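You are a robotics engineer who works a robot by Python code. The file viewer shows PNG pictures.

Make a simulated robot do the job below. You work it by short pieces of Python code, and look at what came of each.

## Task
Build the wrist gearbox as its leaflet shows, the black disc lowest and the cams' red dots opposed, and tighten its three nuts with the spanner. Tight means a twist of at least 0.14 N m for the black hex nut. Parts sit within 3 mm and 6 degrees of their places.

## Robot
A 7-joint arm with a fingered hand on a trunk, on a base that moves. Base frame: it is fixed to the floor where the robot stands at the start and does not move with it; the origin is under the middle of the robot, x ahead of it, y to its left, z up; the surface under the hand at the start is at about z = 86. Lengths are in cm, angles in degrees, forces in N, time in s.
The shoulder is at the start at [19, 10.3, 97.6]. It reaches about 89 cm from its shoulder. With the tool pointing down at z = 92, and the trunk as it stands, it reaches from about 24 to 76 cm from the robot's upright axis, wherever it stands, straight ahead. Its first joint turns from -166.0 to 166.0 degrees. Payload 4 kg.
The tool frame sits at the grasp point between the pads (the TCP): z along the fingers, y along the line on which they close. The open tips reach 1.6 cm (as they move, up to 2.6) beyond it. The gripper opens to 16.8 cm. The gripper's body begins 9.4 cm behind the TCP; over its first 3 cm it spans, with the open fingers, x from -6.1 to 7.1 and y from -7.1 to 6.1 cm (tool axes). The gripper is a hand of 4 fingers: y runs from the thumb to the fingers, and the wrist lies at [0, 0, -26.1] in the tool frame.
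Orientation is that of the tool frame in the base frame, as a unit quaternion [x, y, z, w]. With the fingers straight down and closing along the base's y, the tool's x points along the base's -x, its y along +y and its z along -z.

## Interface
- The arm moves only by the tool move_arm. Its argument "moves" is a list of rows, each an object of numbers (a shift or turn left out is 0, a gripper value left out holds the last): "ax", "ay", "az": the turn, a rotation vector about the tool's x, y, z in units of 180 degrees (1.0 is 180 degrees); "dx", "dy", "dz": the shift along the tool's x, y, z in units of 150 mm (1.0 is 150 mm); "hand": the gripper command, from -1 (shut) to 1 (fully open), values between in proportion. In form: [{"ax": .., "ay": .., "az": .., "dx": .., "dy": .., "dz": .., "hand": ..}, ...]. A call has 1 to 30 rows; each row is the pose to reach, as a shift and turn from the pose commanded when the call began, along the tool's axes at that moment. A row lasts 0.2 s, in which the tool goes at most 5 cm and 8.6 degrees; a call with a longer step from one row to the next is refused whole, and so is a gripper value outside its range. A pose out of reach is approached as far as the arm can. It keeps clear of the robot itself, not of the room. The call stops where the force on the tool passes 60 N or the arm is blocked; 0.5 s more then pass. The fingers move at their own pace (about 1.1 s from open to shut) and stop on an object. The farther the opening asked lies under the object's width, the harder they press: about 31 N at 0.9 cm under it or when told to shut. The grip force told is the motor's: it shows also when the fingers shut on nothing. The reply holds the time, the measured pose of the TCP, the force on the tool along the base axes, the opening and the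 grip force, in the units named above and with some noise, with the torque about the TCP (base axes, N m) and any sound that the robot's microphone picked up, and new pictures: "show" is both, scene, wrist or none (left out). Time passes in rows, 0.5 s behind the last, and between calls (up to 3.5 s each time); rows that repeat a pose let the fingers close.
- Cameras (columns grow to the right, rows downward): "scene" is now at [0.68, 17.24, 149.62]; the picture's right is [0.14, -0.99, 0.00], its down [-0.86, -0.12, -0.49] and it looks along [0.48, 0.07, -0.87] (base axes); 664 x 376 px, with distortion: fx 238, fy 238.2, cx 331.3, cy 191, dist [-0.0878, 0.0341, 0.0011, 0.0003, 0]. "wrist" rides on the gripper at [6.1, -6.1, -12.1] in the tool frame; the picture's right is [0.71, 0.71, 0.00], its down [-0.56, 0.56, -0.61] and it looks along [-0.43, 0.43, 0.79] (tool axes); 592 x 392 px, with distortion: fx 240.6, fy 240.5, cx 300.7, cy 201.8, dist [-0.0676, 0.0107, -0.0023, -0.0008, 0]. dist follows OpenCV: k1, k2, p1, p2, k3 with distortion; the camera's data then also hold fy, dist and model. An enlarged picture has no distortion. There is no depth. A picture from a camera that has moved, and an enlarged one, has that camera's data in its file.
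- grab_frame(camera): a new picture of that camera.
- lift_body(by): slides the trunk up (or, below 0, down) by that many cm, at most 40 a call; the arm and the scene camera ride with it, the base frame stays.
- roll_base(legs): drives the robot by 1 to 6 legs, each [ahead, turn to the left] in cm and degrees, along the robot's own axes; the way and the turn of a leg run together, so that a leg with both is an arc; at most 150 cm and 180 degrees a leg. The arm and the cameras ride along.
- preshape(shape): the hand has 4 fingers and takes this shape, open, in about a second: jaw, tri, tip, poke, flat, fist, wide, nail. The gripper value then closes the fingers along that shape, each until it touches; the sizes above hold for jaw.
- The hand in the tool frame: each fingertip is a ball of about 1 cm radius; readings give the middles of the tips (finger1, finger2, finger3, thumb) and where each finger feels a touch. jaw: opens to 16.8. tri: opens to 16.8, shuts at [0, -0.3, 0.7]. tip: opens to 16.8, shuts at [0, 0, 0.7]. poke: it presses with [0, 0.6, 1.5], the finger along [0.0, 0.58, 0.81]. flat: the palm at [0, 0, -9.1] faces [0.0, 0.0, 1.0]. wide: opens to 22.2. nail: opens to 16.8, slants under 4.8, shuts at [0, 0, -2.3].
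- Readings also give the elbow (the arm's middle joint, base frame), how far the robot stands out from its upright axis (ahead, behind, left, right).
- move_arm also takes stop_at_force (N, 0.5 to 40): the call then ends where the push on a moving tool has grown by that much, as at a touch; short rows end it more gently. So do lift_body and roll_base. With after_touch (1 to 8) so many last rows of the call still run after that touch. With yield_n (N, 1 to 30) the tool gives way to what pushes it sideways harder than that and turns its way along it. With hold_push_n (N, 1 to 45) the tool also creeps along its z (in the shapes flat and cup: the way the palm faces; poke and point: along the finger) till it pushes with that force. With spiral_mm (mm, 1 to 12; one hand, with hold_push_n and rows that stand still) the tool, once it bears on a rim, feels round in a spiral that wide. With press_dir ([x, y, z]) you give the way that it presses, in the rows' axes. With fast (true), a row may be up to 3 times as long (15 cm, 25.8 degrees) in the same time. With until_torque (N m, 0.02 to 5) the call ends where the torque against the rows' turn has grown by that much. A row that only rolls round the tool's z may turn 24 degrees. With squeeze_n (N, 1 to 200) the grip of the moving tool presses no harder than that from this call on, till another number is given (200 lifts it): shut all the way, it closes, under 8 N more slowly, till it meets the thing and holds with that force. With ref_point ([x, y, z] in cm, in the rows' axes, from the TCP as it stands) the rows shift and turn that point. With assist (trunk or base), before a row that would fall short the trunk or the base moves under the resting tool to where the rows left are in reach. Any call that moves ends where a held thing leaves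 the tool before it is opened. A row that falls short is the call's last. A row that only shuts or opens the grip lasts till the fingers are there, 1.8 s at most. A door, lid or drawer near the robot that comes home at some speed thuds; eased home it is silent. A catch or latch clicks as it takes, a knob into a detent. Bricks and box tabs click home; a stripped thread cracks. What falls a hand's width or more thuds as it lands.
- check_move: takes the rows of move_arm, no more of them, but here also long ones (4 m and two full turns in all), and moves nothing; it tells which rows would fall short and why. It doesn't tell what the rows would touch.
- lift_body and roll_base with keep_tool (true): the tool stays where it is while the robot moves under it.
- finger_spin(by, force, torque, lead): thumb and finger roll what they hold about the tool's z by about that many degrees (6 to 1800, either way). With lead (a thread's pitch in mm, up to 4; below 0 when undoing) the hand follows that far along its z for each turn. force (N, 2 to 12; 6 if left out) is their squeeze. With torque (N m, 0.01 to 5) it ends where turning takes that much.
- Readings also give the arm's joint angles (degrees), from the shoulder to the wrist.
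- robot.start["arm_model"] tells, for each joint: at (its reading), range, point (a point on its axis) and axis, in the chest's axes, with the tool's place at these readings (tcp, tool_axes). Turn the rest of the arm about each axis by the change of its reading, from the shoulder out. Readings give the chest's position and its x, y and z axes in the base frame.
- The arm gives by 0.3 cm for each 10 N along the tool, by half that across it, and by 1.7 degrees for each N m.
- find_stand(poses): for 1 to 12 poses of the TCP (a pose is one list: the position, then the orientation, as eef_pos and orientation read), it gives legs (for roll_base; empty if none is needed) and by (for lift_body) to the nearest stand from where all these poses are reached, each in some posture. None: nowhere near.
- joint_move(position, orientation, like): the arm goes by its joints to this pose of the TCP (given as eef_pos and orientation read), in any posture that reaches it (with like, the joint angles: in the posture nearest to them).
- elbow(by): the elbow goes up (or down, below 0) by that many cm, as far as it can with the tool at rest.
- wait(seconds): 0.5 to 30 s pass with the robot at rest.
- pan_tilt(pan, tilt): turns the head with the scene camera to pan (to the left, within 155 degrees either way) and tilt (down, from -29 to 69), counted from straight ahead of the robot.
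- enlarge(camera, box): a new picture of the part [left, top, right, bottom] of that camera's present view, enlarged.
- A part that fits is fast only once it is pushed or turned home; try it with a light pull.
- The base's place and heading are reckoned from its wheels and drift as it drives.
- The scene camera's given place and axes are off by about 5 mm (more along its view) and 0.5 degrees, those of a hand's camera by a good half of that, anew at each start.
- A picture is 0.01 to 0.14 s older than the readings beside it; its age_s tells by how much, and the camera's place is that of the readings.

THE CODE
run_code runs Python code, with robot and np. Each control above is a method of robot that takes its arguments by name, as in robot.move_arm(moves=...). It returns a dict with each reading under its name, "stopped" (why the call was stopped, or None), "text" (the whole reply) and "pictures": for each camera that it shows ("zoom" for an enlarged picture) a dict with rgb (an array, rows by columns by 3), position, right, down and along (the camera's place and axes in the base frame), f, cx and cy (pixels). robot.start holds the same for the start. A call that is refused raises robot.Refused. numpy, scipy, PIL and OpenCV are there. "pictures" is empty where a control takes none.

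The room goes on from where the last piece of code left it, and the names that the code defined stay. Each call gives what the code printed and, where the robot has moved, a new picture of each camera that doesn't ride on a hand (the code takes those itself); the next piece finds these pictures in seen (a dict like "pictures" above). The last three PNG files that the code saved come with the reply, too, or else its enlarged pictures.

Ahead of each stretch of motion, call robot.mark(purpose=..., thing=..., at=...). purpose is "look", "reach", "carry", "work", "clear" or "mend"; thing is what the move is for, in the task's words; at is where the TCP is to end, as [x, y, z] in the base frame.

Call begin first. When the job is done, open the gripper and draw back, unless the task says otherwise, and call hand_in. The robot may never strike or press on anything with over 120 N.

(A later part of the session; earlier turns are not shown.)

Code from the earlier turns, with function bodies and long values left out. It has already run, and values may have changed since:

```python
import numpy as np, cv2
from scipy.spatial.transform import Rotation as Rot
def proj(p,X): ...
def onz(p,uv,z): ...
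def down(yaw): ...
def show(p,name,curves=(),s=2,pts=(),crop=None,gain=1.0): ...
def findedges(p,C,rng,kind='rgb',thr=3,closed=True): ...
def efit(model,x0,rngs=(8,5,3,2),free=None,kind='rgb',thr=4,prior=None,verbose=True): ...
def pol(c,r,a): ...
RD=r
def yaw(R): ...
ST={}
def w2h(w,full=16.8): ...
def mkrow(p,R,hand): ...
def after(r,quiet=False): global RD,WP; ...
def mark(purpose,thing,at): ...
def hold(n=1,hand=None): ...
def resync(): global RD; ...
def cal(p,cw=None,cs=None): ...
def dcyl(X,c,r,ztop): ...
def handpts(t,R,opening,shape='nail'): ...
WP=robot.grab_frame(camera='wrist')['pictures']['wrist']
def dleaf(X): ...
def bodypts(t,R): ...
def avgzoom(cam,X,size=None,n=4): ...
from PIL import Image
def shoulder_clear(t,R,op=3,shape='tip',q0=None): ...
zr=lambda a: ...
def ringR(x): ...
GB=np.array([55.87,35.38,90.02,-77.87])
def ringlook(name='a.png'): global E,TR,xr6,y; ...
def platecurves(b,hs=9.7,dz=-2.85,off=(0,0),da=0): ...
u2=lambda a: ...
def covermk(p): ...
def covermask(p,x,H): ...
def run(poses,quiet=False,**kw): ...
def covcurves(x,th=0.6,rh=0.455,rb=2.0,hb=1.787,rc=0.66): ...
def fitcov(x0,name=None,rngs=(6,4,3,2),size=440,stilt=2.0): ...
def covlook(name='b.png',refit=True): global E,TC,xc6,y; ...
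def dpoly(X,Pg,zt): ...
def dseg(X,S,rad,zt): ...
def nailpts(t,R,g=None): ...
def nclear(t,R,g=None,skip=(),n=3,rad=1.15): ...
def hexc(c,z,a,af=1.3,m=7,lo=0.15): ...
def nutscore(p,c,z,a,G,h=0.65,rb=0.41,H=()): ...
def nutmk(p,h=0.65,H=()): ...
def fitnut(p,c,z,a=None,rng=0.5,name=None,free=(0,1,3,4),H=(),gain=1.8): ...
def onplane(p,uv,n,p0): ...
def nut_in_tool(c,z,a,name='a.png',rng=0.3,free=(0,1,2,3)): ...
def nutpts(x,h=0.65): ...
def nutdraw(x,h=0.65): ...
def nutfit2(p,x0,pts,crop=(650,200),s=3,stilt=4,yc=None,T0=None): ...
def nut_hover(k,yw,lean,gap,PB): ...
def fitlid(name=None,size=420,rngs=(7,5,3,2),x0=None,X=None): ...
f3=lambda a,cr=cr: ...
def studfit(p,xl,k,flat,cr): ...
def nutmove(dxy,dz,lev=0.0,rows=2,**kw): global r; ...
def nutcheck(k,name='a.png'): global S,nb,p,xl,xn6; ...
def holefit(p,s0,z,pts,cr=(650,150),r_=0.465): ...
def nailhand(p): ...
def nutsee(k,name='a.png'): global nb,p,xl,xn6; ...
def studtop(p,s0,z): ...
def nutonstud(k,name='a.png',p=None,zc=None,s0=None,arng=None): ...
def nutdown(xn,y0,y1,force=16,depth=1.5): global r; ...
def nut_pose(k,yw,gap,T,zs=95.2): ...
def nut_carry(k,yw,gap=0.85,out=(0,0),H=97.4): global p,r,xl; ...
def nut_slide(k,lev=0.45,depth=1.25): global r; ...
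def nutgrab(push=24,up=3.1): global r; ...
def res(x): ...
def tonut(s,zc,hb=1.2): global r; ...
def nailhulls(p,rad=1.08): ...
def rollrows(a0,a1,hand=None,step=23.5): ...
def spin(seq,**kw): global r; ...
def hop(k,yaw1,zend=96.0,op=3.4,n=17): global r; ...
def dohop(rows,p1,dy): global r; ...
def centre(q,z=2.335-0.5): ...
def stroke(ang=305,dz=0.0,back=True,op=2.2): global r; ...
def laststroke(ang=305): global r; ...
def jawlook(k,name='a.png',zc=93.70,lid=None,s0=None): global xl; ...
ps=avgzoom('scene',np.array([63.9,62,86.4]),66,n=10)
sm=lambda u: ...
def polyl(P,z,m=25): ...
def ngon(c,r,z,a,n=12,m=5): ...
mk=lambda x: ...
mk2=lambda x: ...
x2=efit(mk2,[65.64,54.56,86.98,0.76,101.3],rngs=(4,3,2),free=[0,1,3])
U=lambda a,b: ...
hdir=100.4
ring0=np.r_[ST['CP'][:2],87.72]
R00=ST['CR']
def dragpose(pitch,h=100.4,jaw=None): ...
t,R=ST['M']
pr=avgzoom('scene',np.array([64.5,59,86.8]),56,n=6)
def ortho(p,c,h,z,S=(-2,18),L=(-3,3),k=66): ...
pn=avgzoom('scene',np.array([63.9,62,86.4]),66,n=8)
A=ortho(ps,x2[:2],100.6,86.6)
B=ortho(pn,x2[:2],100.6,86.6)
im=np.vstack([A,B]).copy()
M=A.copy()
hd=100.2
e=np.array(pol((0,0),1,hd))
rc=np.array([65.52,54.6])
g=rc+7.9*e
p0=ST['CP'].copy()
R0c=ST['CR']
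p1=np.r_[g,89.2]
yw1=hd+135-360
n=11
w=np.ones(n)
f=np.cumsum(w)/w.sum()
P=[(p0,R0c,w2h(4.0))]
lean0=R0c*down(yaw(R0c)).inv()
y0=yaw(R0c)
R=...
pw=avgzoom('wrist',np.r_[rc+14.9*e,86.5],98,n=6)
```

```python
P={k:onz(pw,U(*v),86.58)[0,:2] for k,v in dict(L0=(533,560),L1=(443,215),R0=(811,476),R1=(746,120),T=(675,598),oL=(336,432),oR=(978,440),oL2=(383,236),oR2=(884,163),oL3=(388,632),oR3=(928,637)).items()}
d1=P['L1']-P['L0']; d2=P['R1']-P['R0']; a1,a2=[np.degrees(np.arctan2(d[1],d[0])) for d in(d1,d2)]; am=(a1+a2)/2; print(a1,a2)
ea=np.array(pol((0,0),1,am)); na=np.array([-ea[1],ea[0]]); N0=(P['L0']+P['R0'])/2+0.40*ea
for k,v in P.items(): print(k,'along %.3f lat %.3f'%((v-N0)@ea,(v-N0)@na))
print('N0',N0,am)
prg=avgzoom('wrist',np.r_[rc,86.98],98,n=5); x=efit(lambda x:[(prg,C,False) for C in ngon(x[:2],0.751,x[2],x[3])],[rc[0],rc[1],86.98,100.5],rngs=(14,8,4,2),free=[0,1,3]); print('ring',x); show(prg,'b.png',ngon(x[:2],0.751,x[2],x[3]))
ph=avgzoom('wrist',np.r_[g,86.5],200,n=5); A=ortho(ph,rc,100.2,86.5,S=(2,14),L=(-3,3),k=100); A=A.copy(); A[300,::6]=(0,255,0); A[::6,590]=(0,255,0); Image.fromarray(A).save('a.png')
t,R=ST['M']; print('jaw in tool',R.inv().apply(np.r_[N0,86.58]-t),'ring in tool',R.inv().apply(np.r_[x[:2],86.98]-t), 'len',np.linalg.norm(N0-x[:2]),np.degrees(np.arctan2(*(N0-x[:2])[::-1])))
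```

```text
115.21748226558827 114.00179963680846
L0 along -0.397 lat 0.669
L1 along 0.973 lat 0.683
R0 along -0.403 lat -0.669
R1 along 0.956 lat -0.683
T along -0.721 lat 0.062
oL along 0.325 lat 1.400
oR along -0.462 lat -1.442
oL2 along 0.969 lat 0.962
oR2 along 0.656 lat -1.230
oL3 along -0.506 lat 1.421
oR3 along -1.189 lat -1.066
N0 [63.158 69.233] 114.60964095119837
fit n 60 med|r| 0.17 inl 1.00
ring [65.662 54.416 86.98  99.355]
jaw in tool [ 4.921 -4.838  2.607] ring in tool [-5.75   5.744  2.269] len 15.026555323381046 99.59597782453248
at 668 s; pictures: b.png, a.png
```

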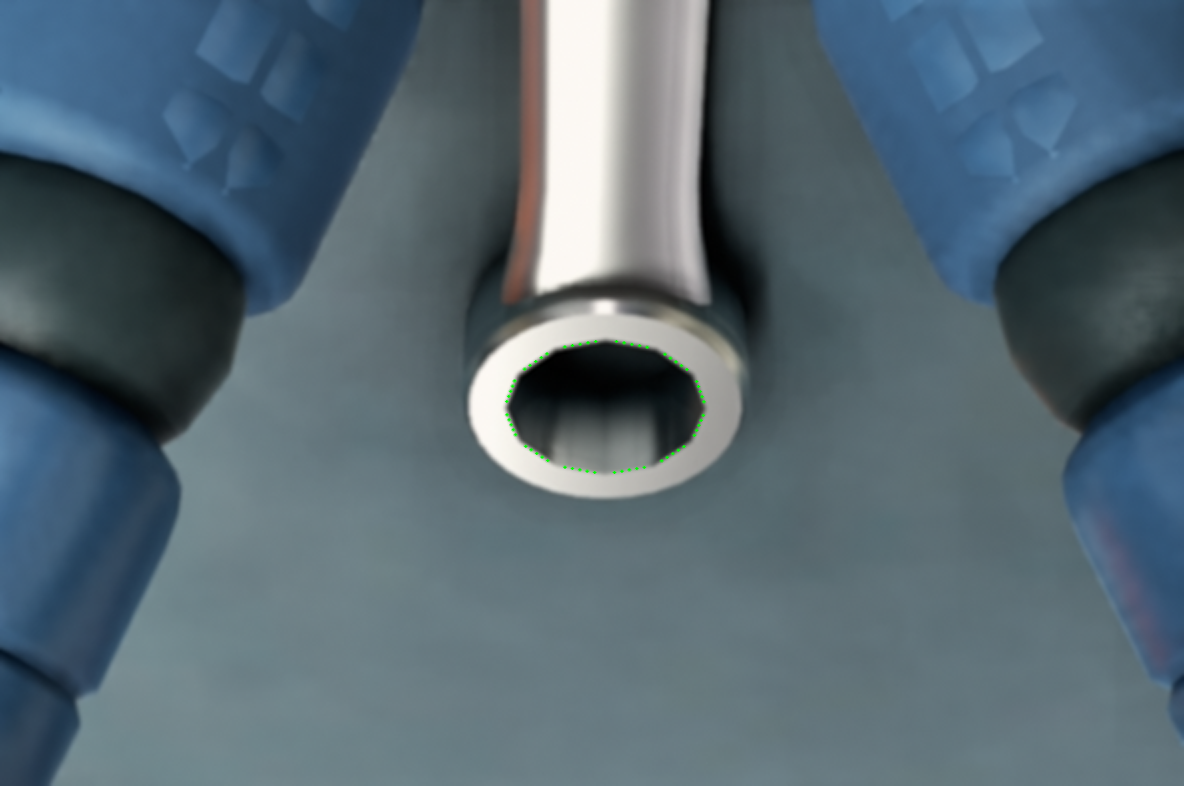

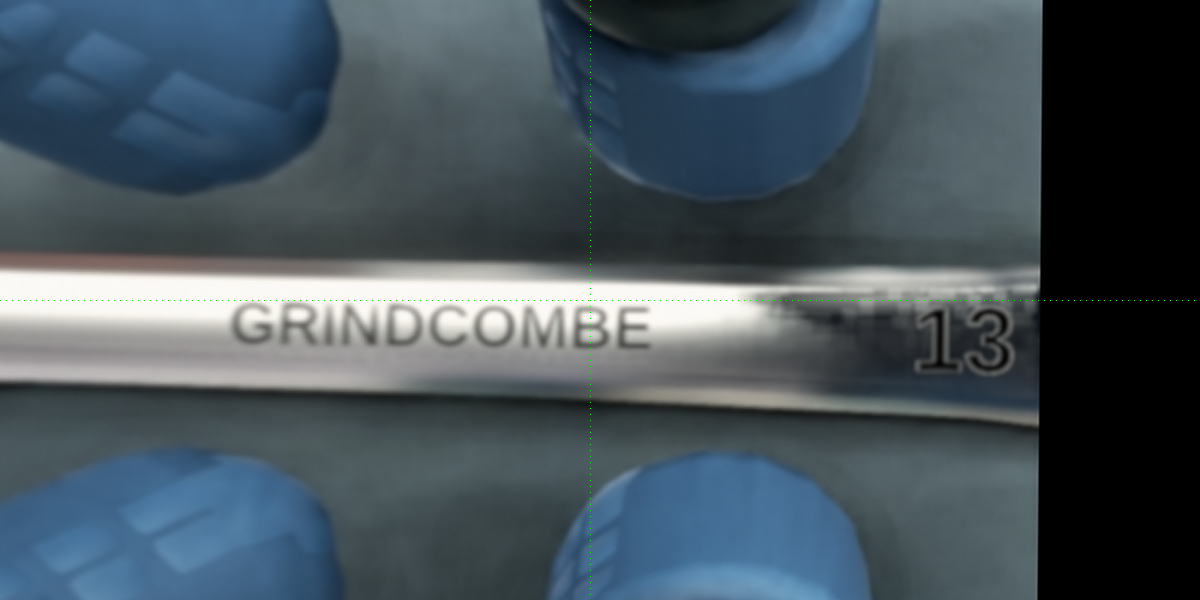

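```python
p0=ST['CP'].copy(); mark('reach','spanner',np.r_[p0[:2],87.7])
r=run([(np.r_[p0[:2],z],ST['CR'],w2h(3.4)) for z in(88.7,88.15,87.85,87.7)],squeeze_n=14); print(RD['fingertips'],RD.get('touch'))
r=run(hold(4),hold_push_n=20); print(RD['fingertips'],RD.get('touch')); print(r['text'][-400:])
t,R=ST['M']; pg=avgzoom('wrist',t+R.apply([0,0,1.2]),150,n=4); show(pg,'a.png',gain=1.3)
```

```text
t 669.1 stop: None | tcp [64.142 62.559 87.725] yaw -124.87 tilt [-0.22  -0.137] err [0.021 0.184 0.025] trunk [-54.1, 4.9]
    {'ft_force': [0.7, -0.2, -0.9], 'ft_torque': [-0.01, -0.02, 0.01], 'grip_width': 3.52, 'finger_force': 0.0, 'joint angles': [-44.2, 39.4, 27.0, 98.4, 0.1, 54.9, 54.5], "joints allow a turn about the tool's z of": [120.0, -240.0], 'stops so far': '3, the hardest at 103 N'}
[[2.62, -0.01, 0.53], [0.05, 2.57, 0.69], [-2.57, 0.04, 0.56], [0.06, -2.51, 0.62]] None
t 670.2 stop: None | tcp [64.195 62.62  87.693] yaw -124.88 tilt [0.185 0.014] err [ 0.074  0.245 -0.007] trunk [-54.1, 4.9]
    {'ft_force': [-2.3, -0.7, 18.2], 'mean force': [-1.4, -0.06, 16.54], 'ft_torque': [-0.03, 0.03, -0.03], 'grip_width': 3.48, 'finger_force': 0.0, 'touch': [[2.71, -0.13, 1.73], [-0.12, 2.71, 1.8], [-2.7, -0.08, 1.77], [-0.1, -2.72, 1.77]], 'joint angles': [-44.1, 39.3, 27.1, 98.4, 0.1, 54.4, 54.5], "joints allow a turn about the tool's z of": [120.0, -240.0], 'stops so far': '3, the hardest at 103 N'}
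   resync cmd [64.4   62.632 86.877] yaw -124.80 tilt [ 0.005 -0.027] meas-cmd [-0.206 -0.012  0.815]
[[2.57, -0.04, 0.76], [-0.03, 2.65, 0.72], [-2.63, 0.02, 0.7], [-0.01, -2.52, 0.66]] [[2.71, -0.13, 1.73], [-0.12, 2.71, 1.8], [-2.7, -0.08, 1.77], [-0.1, -2.72, 1.77]]
 [40.35, 53.91, 127.75]
joints allow a turn about the tool's z of: [120.0, -240.0]
trunk travel left (down, up): [-54.1, 4.9]
robot x, y, heading: [12.23, 32.88, 14.9]
stands out: [64.7, 26.1, 26.7, 26.7]
chest position: [11.78, 33.07, 105.68]
chest axes: [[0.9663, 0.2572, 0.0014], [-0.2572, 0.9663, 0.0002], [-0.0013, -0.0006, 1.0]]
head pan, tilt: [7.8, 60.8]
stops so far: 3, the hardest at 103 N
at 670 s; pictures: scene, a.png
```

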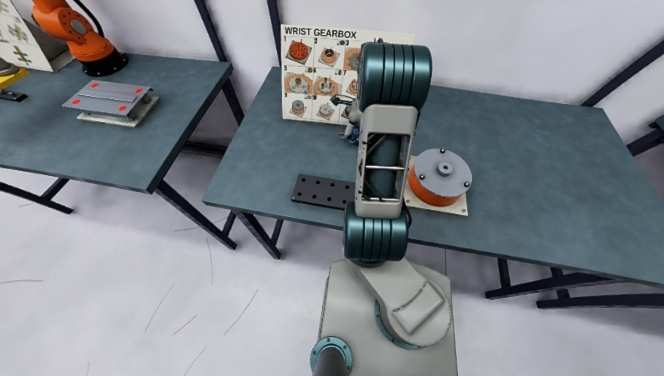

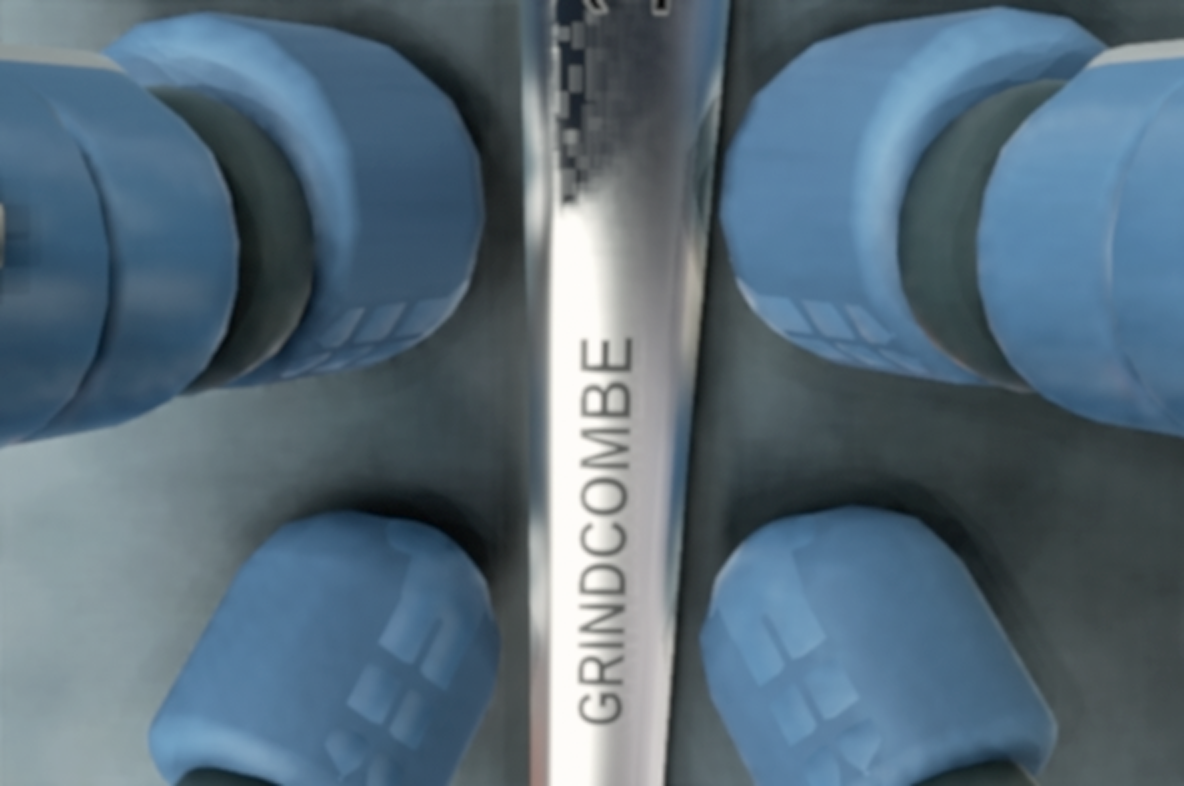

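```python
r=run(hold(2,-1.0),squeeze_n=14,hold_push_n=22); print(RD['fingertips'],RD.get('touch'))
t,R=ST['M']; pg=avgzoom('wrist',t+R.apply([0,0,1.2]),150,n=4); show(pg,'a.png',gain=1.3)
pn=avgzoom('scene',np.array([63.9,62,86.4]),66,n=6); show(pn,'b.png',gain=1.3)
```

```text
t 671.1 stop: None | tcp [64.37  62.585 87.676] yaw -124.82 tilt [0.266 0.076] err [-0.03  -0.047  0.799] trunk [-54.1, 4.9]
    {'ft_force': [-1.0, 0.7, 19.0], 'mean force': [-0.1, -0.12, 19.64], 'ft_torque': [0.04, 0.06, -0.01], 'grip_width': 1.85, 'finger_force': 0.0, 'touch': [[1.82, -0.24, 1.68], [-0.22, 1.78, 1.72], [-1.77, 0.03, 1.55], [-0.14, -1.77, 1.74]], 'joint angles': [-44.1, 39.3, 27.1, 98.4, 0.0, 54.3, 54.5], "joints allow a turn about the tool's z of": [120.0, -240.0], 'stops so far': '3, the hardest at 103 N'}
   resync cmd [64.387 62.642 86.71 ] yaw -124.80 tilt [-0.011 -0.016] meas-cmd [-0.016 -0.057  0.966]
[[1.88, 0.03, 0.51], [-0.03, 1.8, 0.63], [-1.96, 0.08, 0.63], [0.01, -1.66, 0.56]] [[1.82, -0.24, 1.68], [-0.22, 1.78, 1.72], [-1.77, 0.03, 1.55], [-0.14, -1.77, 1.74]]
at 671 s; pictures: scene, a.png, b.png
```

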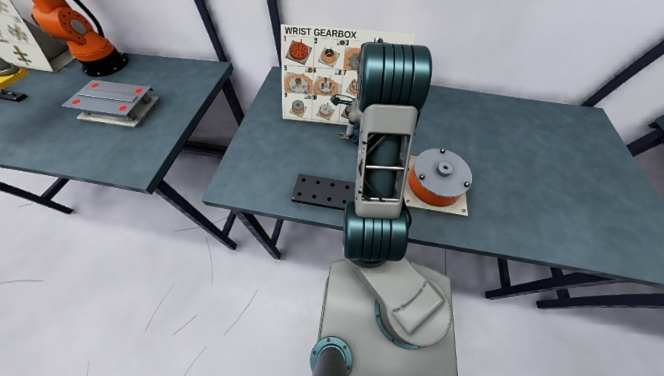

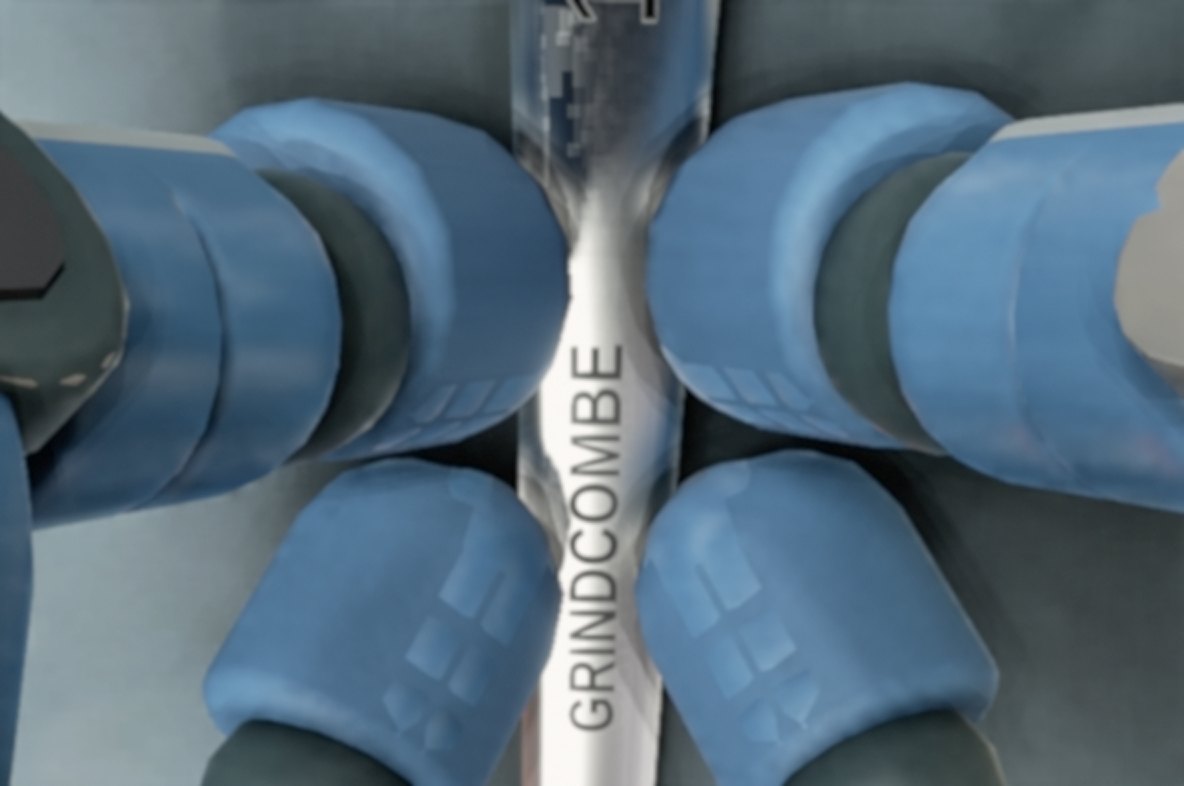

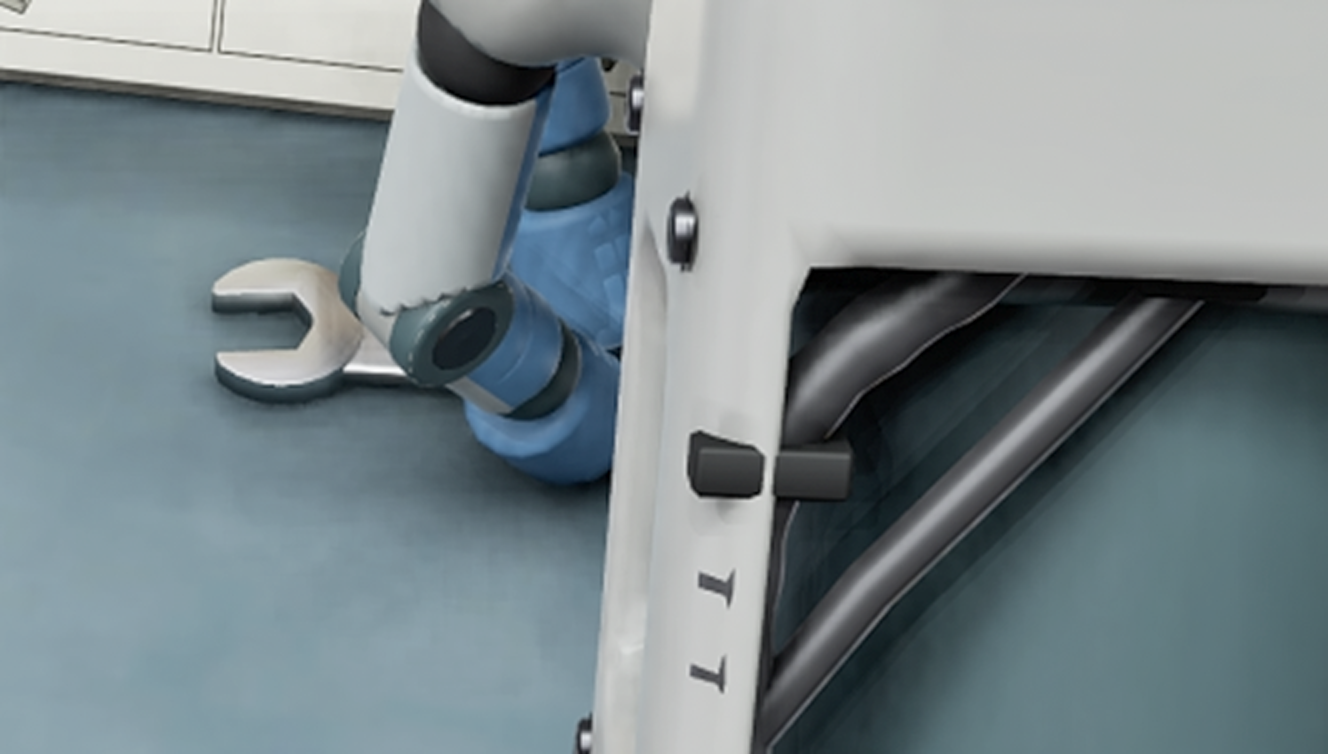

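```python
r=run(hold(4,-1.0),squeeze_n=14,hold_push_n=22); print(RD['fingertips'],RD.get('touch'))
t,R=ST['M']; pg=avgzoom('wrist',t+R.apply([0,0,1.2]),150,n=4); show(pg,'a.png',gain=1.3)
```

```text
t 672.1 stop: None | tcp [64.354 62.616 87.481] yaw -124.82 tilt [0.377 0.269] err [-0.033 -0.027  0.771] trunk [-54.1, 4.9]
    {'ft_force': [0.9, 2.3, 20.2], 'mean force': [0.99, 2.71, 20.51], 'ft_torque': [0.04, 0.06, -0.05], 'grip_width': 2.04, 'finger_force': 14.0, 'touch': [[1.09, -0.32, 1.16], [-0.37, 1.12, 1.18], [-1.45, 0.39, 1.22], [0.32, -1.43, 1.22]], 'joint angles': [-44.1, 39.3, 27.3, 98.4, -0.1, 53.9, 54.6], "joints allow a turn about the tool's z of": [120.0, -240.0], 'stops so far': '3, the hardest at 103 N'}
   resync cmd [64.421 62.603 86.62 ] yaw -124.80 tilt [0. 0.] meas-cmd [-0.067  0.013  0.861]
[[1.28, -0.04, 0.41], [0.02, 1.24, 0.43], [-1.63, -0.02, 0.38], [0.02, -1.51, 0.37]] [[1.09, -0.32, 1.16], [-0.37, 1.12, 1.18], [-1.45, 0.39, 1.22], [0.32, -1.43, 1.22]]
at 672 s; pictures: scene, a.png
```

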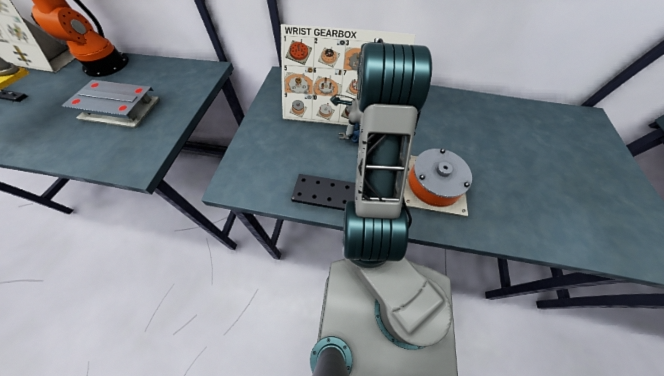

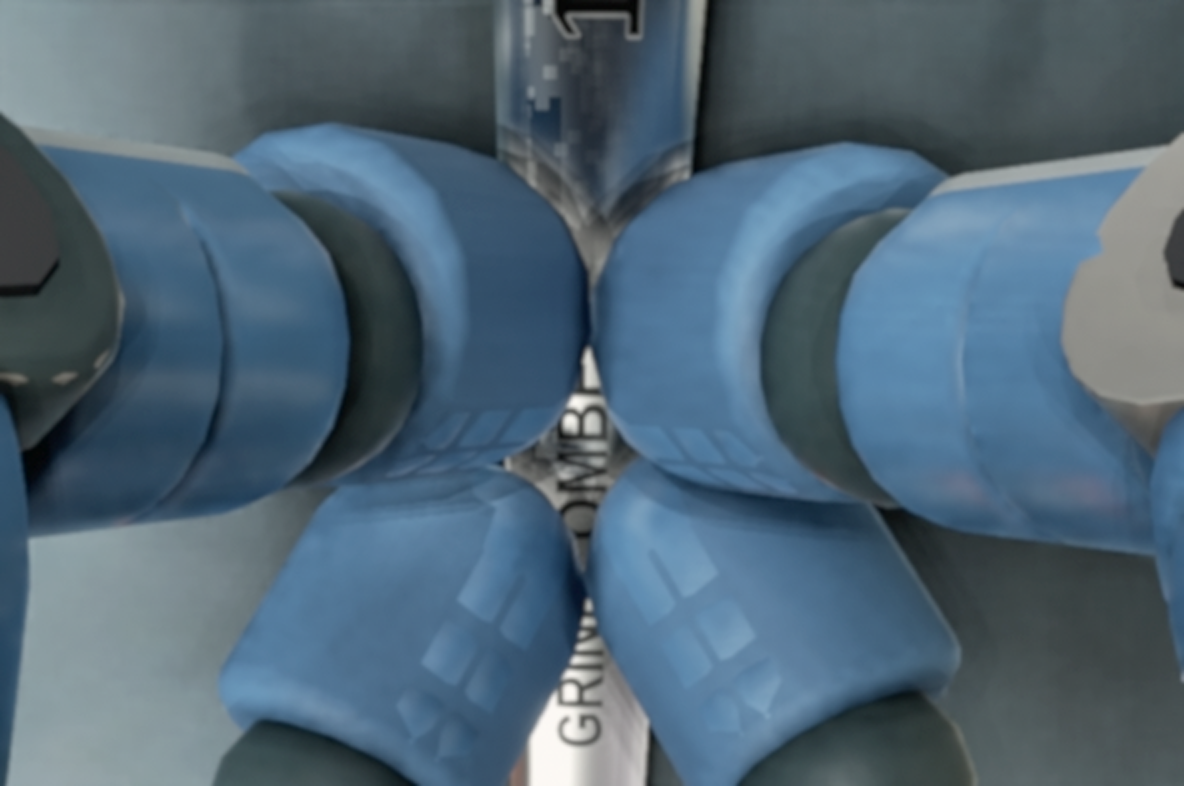

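```python
def jawmodel(x,z=None):
    "x: seat centre x,y, top z, jaw axis angle"
    ea=np.array(pol((0,0),1,x[3])); na=np.array([-ea[1],ea[0]]); c=np.array(x[:2]); f=lambda a,l:np.r_[c+a*ea+l*na,x[2]]; L=lambda A,B,m:np.linspace(A,B,m)
    return [L(f(-0.3,0.676),f(0.85,0.676),12),L(f(-0.3,-0.676),f(0.85,-0.676),12),L(f(-0.44,0.6),f(-0.68,0.17),6),L(f(-0.44,-0.6),f(-0.68,-0.17),6)]
p0=ST['CP'].copy(); mark('carry','spanner',np.r_[p0[:2],90.0])
r=run([(np.r_[p0[:2],z],ST['CR'],None) for z in(87.1,87.7,88.4,89.2,90.0)]); print(RD['fingertips'],RD.get('touch'))
t,R=ST['M']; pg=avgzoom('wrist',t+R.apply([4.9,-4.85,1.0]),98,n=5); show(pg,'a.png'); show(cal(WP),'c.png')
pn=avgzoom('scene',np.array([63.9,62,87.4]),66,n=6); show(pn,'b.png',gain=1.3)
```

```text
t 673.5 stop: None | tcp [64.318 62.47  90.135] yaw -124.85 tilt [-0.105 -0.184] err [-0.103 -0.133  0.135] trunk [-54.1, 4.9]
    {'ft_force': [0.6, 0.2, -1.2], 'ft_torque': [0.02, 0.0, 0.02], 'grip_width': 2.04, 'finger_force': 14.1, 'touch': [[1.19, -0.38, 1.19], [-0.41, 1.12, 1.24], [-1.46, 0.46, 1.27], [0.38, -1.48, 1.29]], 'joint angles': [-43.6, 38.6, 24.5, 97.0, 0.2, 58.6, 54.6], "joints allow a turn about the tool's z of": [120.0, -240.0], 'stops so far': '3, the hardest at 103 N'}
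[[1.28, -0.04, 0.41], [0.02, 1.24, 0.43], [-1.63, -0.02, 0.38], [0.02, -1.51, 0.37]] [[1.19, -0.38, 1.19], [-0.41, 1.12, 1.24], [-1.46, 0.46, 1.27], [0.38, -1.48, 1.29]]
at 674 s; pictures: scene, a.png, c.png, b.png
```

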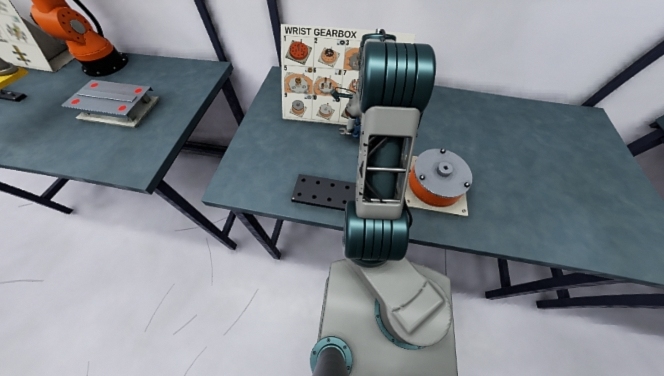

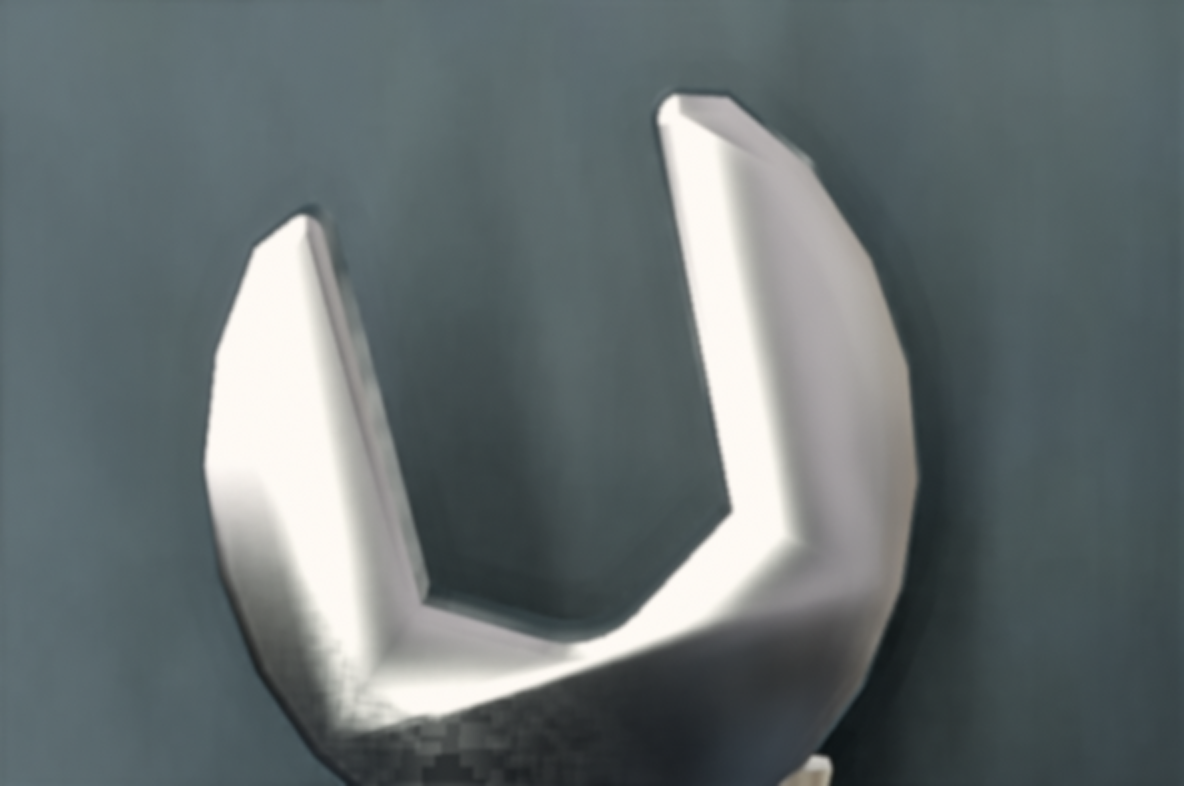

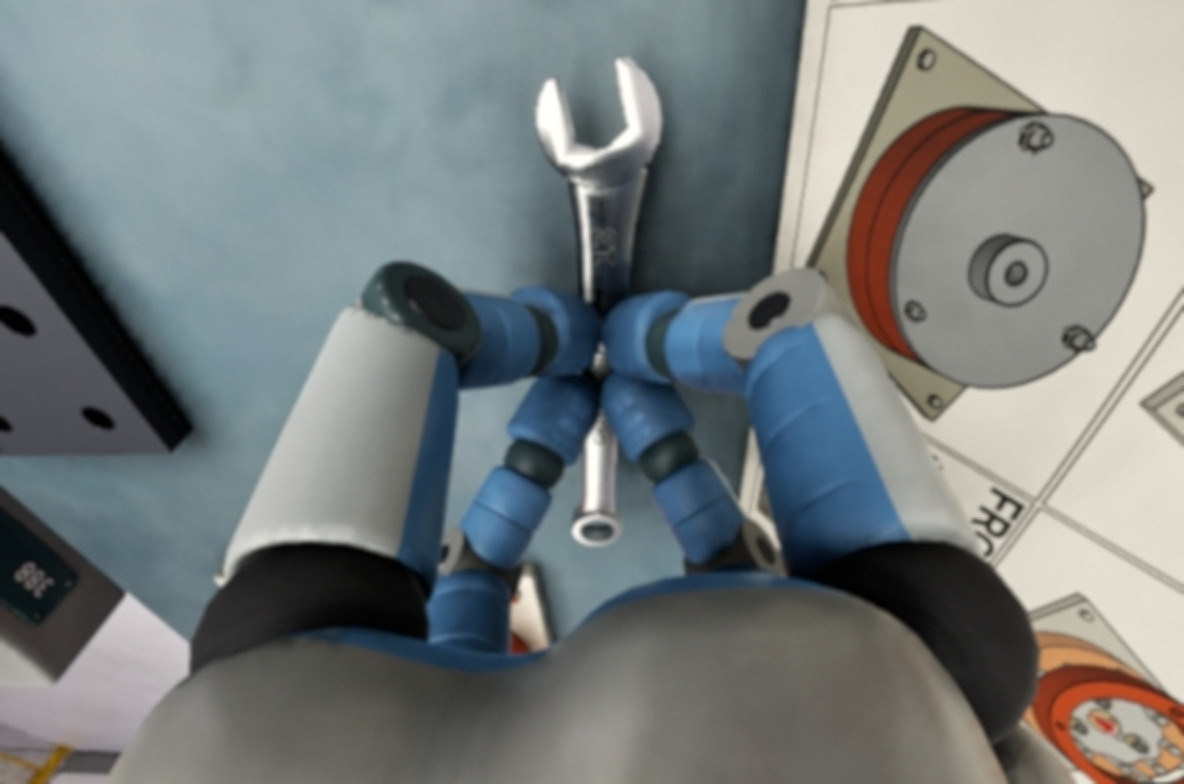

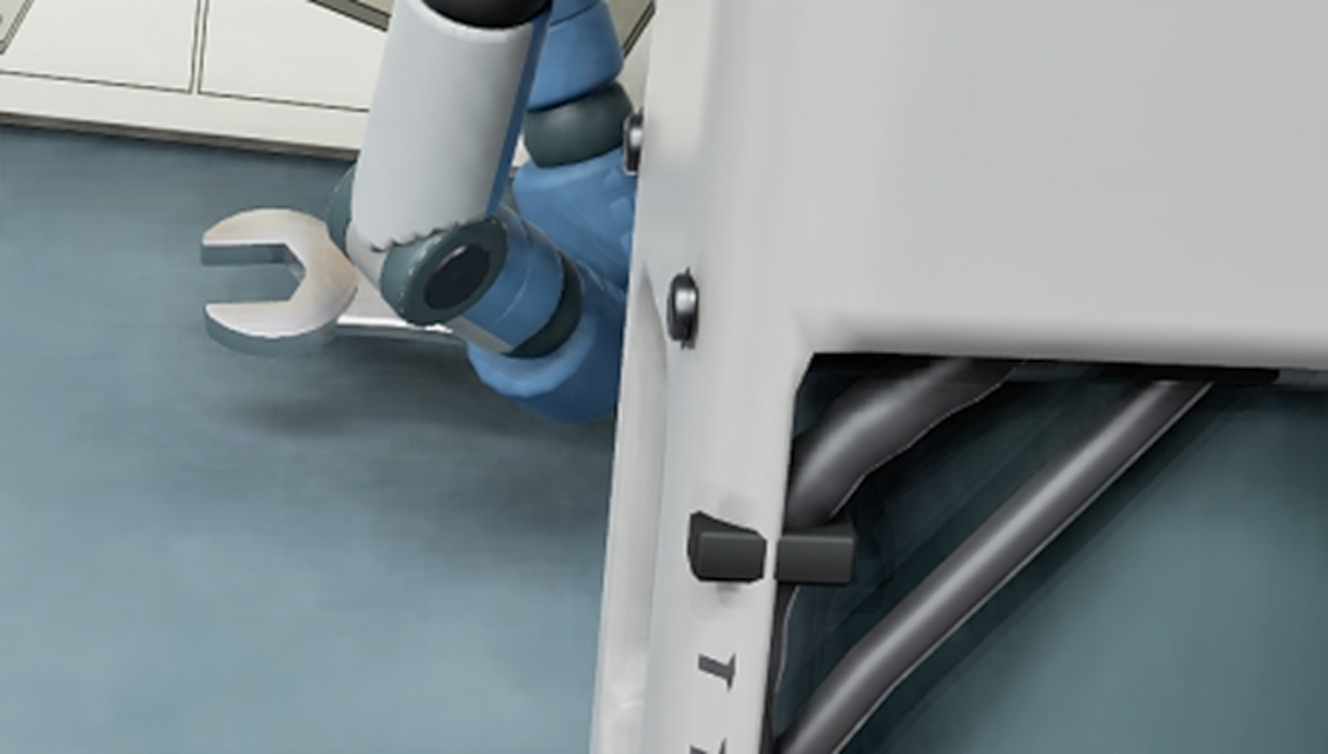

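```python
ea=np.array(pol((0,0),1,am)); na=np.array([-ea[1],ea[0]])
def jc(uv): v=onz(pw,U(*uv),86.58)[0,:2]-N0; return np.array([v@ea,v@na,0])
segs=[((533,560),(443,215)),((811,476),(746,120)),((533,560),(650,596)),((811,476),(712,582)),((383,236),(346,333)),((346,333),(336,432)),((336,432),(351,537)),((810,97),(884,163)),((884,163),(937,246)),((937,246),(970,342)),((970,342),(978,440))]
HEAD=[]
for i,(a,b) in enumerate(segs):
    A,B=jc(a),jc(b); m=12 if i<2 else 6; C=A+(B-A)*np.linspace(0.12,0.88,m)[:,None]
    W=np.c_[N0+C[:,:1]*ea+C[:,1:2]*na,np.full(m,86.58)]; E,n_,ok=findedges(pw,W,2,'rgb',3,False); Q=onz(pw,E,86.58)[:,:2]-N0; Q=np.c_[Q@ea,Q@na]
    cf=[np.polyfit(np.arange(m)[ok],Q[ok,j],1) for j in(0,1)]; HEAD.append(np.c_[np.polyval(cf[0],np.arange(m)),np.polyval(cf[1],np.arange(m)),np.zeros(m)])
print('flats',HEAD[0][[0,-1]],HEAD[1][[0,-1]])
hj=np.array(pol((0,0),1,-15.0)); RINGC=-15.03*hj; RINGM=ngon(RINGC,0.751,0.20,-15.0)
def spanR(x): return zr(x[3])*Rot.from_rotvec(np.radians(x[4])*np.r_[hj[1],-hj[0],0]+np.radians(x[5])*np.r_[hj,0])   # x[4]>0: jaw end up
def spanpts(x,C): return np.array(x[:3])+spanR(x).apply(C)
def fitspan(x0,pj=None,name=None,rngs=(8,4,2),use=None):
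    pj=pj or avgzoom('wrist',np.array(x0[:3]),110,n=4); pr=avgzoom('wrist',spanpts(x0,np.r_[RINGC,0.2]),98,n=4); use=use or range(len(HEAD))
    mk=lambda x:[(pj,spanpts(x,HEAD[i]),False) for i in use]+[(pr,spanpts(x,C),False) for C in RINGM]
    x=efit(mk,x0,rngs=rngs,prior=lambda x:np.r_[(x[5]-x0[5])/0.5],verbose=False); t,R=ST['M']
    T=(R.inv().apply(x[:3]-t),R.inv()*spanR(x)); fitspan.p=(pj,pr)
    print('spanner',x,'| in tool: jaw',T[0],'ring',R.inv().apply(spanpts(x,np.r_[RINGC,0.2])-t),'ang %.2f'%((x[3]-yaw(R))%360))
    if name:
        A=show(pj,None,[spanpts(x,C) for C in HEAD]); B=show(pr,None,[spanpts(x,C) for C in RINGM],s=1); A[-B.shape[0]//2:,:B.shape[1]//2]=cv2.resize(B,(B.shape[1]//2,-(-B.shape[0]//2))); Image.fromarray(A).save(name)
    return x,T
t,R=ST['M']; x0=np.r_[t+R.apply([4.75,-4.95,1.0]),yaw(R)+225+15,-0.8,0]
xs,TS=fitspan(x0,name='a.png',rngs=(20,12,6,3,2))
```

```text
flats [[-0.232  0.686  0.   ]
 [ 0.809  0.687  0.   ]] [[-0.24  -0.672  0.   ]
 [ 0.793 -0.68   0.   ]]
spanner [ 63.011  69.076  89.119 114.726  -0.945   0.038] | in tool: jaw [ 4.678 -4.848  0.997] ring [-6.025  5.697  0.592] ang 239.58
at 674 s; pictures: a.png
```

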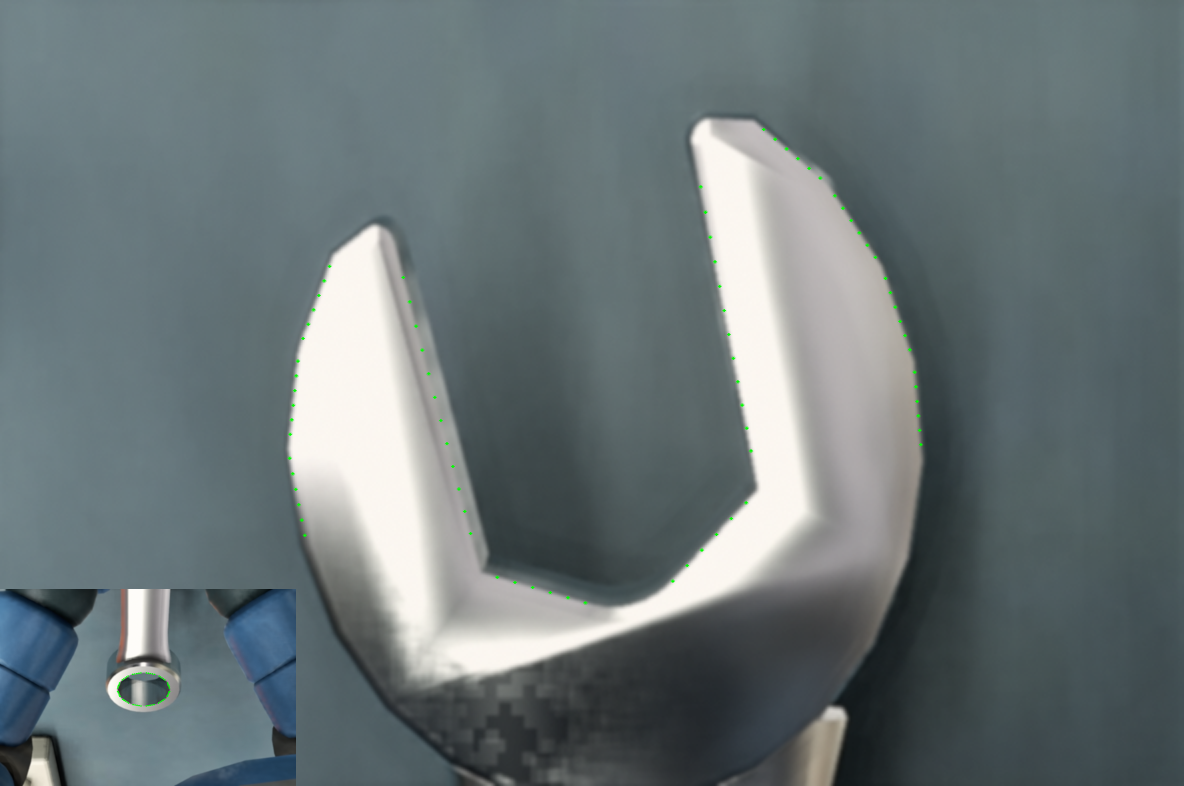

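```python
def tooljaw(seat,ztop,a,T=None):
    T=T or TS; R=zr(a)*T[1].inv(); return np.r_[seat,ztop]-R.apply(T[0]),R
def mkrows(P):
    rows=[]; prev=np.zeros(3)
    for q in P:
        w=mkrow(*q); v=np.array([w['ax'],w['ay'],w['az']]); nv=np.linalg.norm(v)
        if nv>1e-6:
            alt=v*(1-2/nv)
            if np.linalg.norm(alt-prev)<np.linalg.norm(v-prev): v=alt
        w['ax'],w['ay'],w['az']=map(float,v); prev=v; rows.append(w)
    return rows
def go(P,**kw):
    global r
    r=robot.move_arm(moves=mkrows(P),**kw); ST['CP']=np.array(P[-1][0],float); ST['CR']=P[-1][1]; after(r)
    if r['stopped'] or 'hold_push_n' in kw or 'yield_n' in kw: resync()
    print('   ',RD['fingertips'],RD.get('touch')); return r
def spanclear(P,show_=True):
    out=[]
    for t,R,_ in P:
        S=t+R.apply(TS[0]+TS[1].apply(np.c_[np.outer(np.linspace(0,-15,31),hj),np.full(31,-0.3)])); X=handpts(t,R,0.9,'jaw'); Bp,rb=bodypts(t,R)
        d=dict(sleaf=dleaf(S).min()-1.5,sboss=dcyl(S,GB[:2],3.5,95.55).min()-0.5,sgear=dcyl(S,GB[:2],9.8,93.7).min()-0.27,hleaf=min(dleaf(X).min()-1.15,(dleaf(Bp)-rb).min()),hgear=dcyl(X,GB[:2],8.3,93.7).min()-1.15,sh=np.linalg.norm(S[:,:2]-[27.9,47.7],axis=1).min())
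        out.append(d)
    print({k:(round(float(min(o[k] for o in out)),2),int(np.argmin([o[k] for o in out]))) for k in out[0]})
def carry(p1,R1,dyaw,ztop,n,up=0.25,dn=0.22,via=None):
    p0=ST['CP'].copy(); R0_=ST['CR']; rest=(R1*(zr(dyaw)*R0_).inv()).as_rotvec(); w=np.ones(n); w[0]=0.4; w[1]=0.8; w[-1]=0.35; w[-2]=0.75; P=[]
    for u in np.cumsum(w)/w.sum():
        v=sm((u-0.02)/0.93); xy=p0[:2]+(p1[:2]-p0[:2])*v+(0 if via is None else np.array(via)*4*v*(1-v)); z=p0[2]+(ztop-p0[2])*sm(u/up)+(p1[2]-ztop)*sm((u-1+dn)/dn)
        P.append((np.r_[xy,z],Rot.from_rotvec(rest*u)*zr(dyaw*u)*R0_,None))
    return P
NUT={0:(np.array([62.8,36.88]),35.9),1:(np.array([50.93,40.72]),44.4),2:(np.array([53.52,28.52]),49.5)}
a=314.4; p1,R1=tooljaw(NUT[1][0]-2.0*np.array(pol((0,0),1,a)),94.8,a); p1-=[0.1,0,0.05]; dy=(yaw(R1)-yaw(ST['CR']))%360; print(p1,yaw(R1),dy)
P=carry(p1,R1,dy,97.0,27,up=0.35); spanclear(P); print(robot.check_move(moves=mkrows(P))['text'])
```

```text
[45.968 47.944 95.654] 74.82768079317904 199.6282261292691
{'sleaf': (4.34, 3), 'sboss': (5.34, 26), 'sgear': (0.48, 26), 'hleaf': (4.42, 0), 'hgear': (4.82, 23), 'sh': (16.04, 26)}
every row is in reach
fingertips at the last pose, as now bent (base frame): [[45.5, 46.6, 95.2], [44.7, 48.1, 95.3], [46.3, 49.4, 95.3], [47.3, 47.4, 95.3]]
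at 674 s; pictures: scene
```

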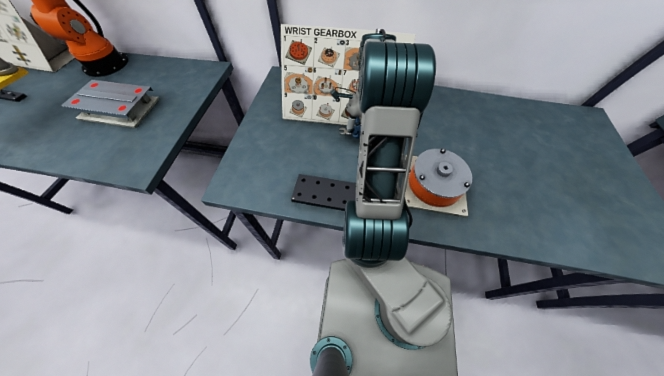

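```python
HP=np.vstack(HEAD+[np.array([[1.0,0.7,0],[1.0,0.95,0],[1.0,-0.7,0],[1.0,-0.95,0]])]); HP=np.vstack([HP,HP-[0,0,0.55]])
def headclear(P):
    o=[]
    for t,R,_ in P:
        S=t+R.apply(TS[0]+TS[1].apply(HP)); o.append(round(float(min(min(dcyl(S,NUT[k][0],0.75,94.37).min(),dcyl(S,NUT[k][0],0.4,95.2).min()) for k in range(3))),2))
    return o
print(headclear(P)); print(shoulder_clear(p1,R1,0.9,'jaw'))
```

```text
[28.88, 28.28, 27.29, 26.07, 24.66, 23.09, 21.4, 19.62, 17.82, 15.96, 14.12, 12.34, 10.65, 9.09, 7.68, 6.47, 5.46, 4.65, 4.02, 3.51, 3.06, 2.54, 1.92, 1.22, 0.53, 0.4, 0.49]
(38.3, array([-136.,  135.,   38.,   62.,   40.,   83.,  172.]))
at 674 s; pictures: none, as the robot has not moved
```

```python
sc_=shoulder_clear(p1,R1,0.9,'jaw',q0=np.array([-15,20,0,148,0,55,-160.])); print(sc_)
assert sc_[0]>10.3
mark('carry','spanner',p1)
r=go(P)
def predspan():
    t,R=ST['M']; Rs=R*TS[1]; e=Rs.apply([1,0,0]); a=np.degrees(np.arctan2(e[1],e[0])); rv=(zr(a).inv()*Rs).as_rotvec()
    return np.r_[t+R.apply(TS[0]),a%360,np.degrees(rv@np.r_[hj[1],-hj[0],0]),np.degrees(rv@np.r_[hj,0])]
x0=predspan(); pj=avgzoom('wrist',np.r_[(x0[:2]+NUT[1][0])/2,94.4],130,n=5); xs,T=fitspan(x0,pj=pj,name='a.png',rngs=(6,3,2)); show(cal(WP),'b.png')
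```

```text
(11.4, array([ -27.,   33.,  -34.,  147.,    2.,   67., -158.]))
t 679.4 stop: None | tcp [45.741 47.858 95.751] yaw 74.67 tilt [ 0.573 -0.746] err [-0.227 -0.086  0.097] trunk [-54.1, 4.9]
    {'ft_force': [0.4, 0.4, -0.5], 'ft_torque': [-0.02, 0.04, 0.02], 'grip_width': 2.03, 'finger_force': 13.7, 'touch': [[1.24, -0.44, 1.16], [-0.38, 1.15, 1.21], [-1.53, 0.34, 1.24], [0.4, -1.49, 1.37]], 'joint angles': [-28.2, 34.4, -34.5, 146.9, 2.0, 67.3, -157.9], "joints allow a turn about the tool's z of": [340.0, -10.0], 'stops so far': '3, the hardest at 103 N'}
    [[1.28, -0.04, 0.41], [0.02, 1.24, 0.43], [-1.63, -0.02, 0.38], [0.02, -1.51, 0.37]] [[1.24, -0.44, 1.16], [-0.38, 1.15, 1.21], [-1.53, 0.34, 1.24], [0.4, -1.49, 1.37]]
spanner [ 49.203  42.061  94.882 314.371   0.158  -0.012] | in tool: jaw [ 4.667 -4.859  0.979] ring [-6.014  5.71   0.577] ang 239.70
at 679 s; pictures: scene, a.png, b.png
```

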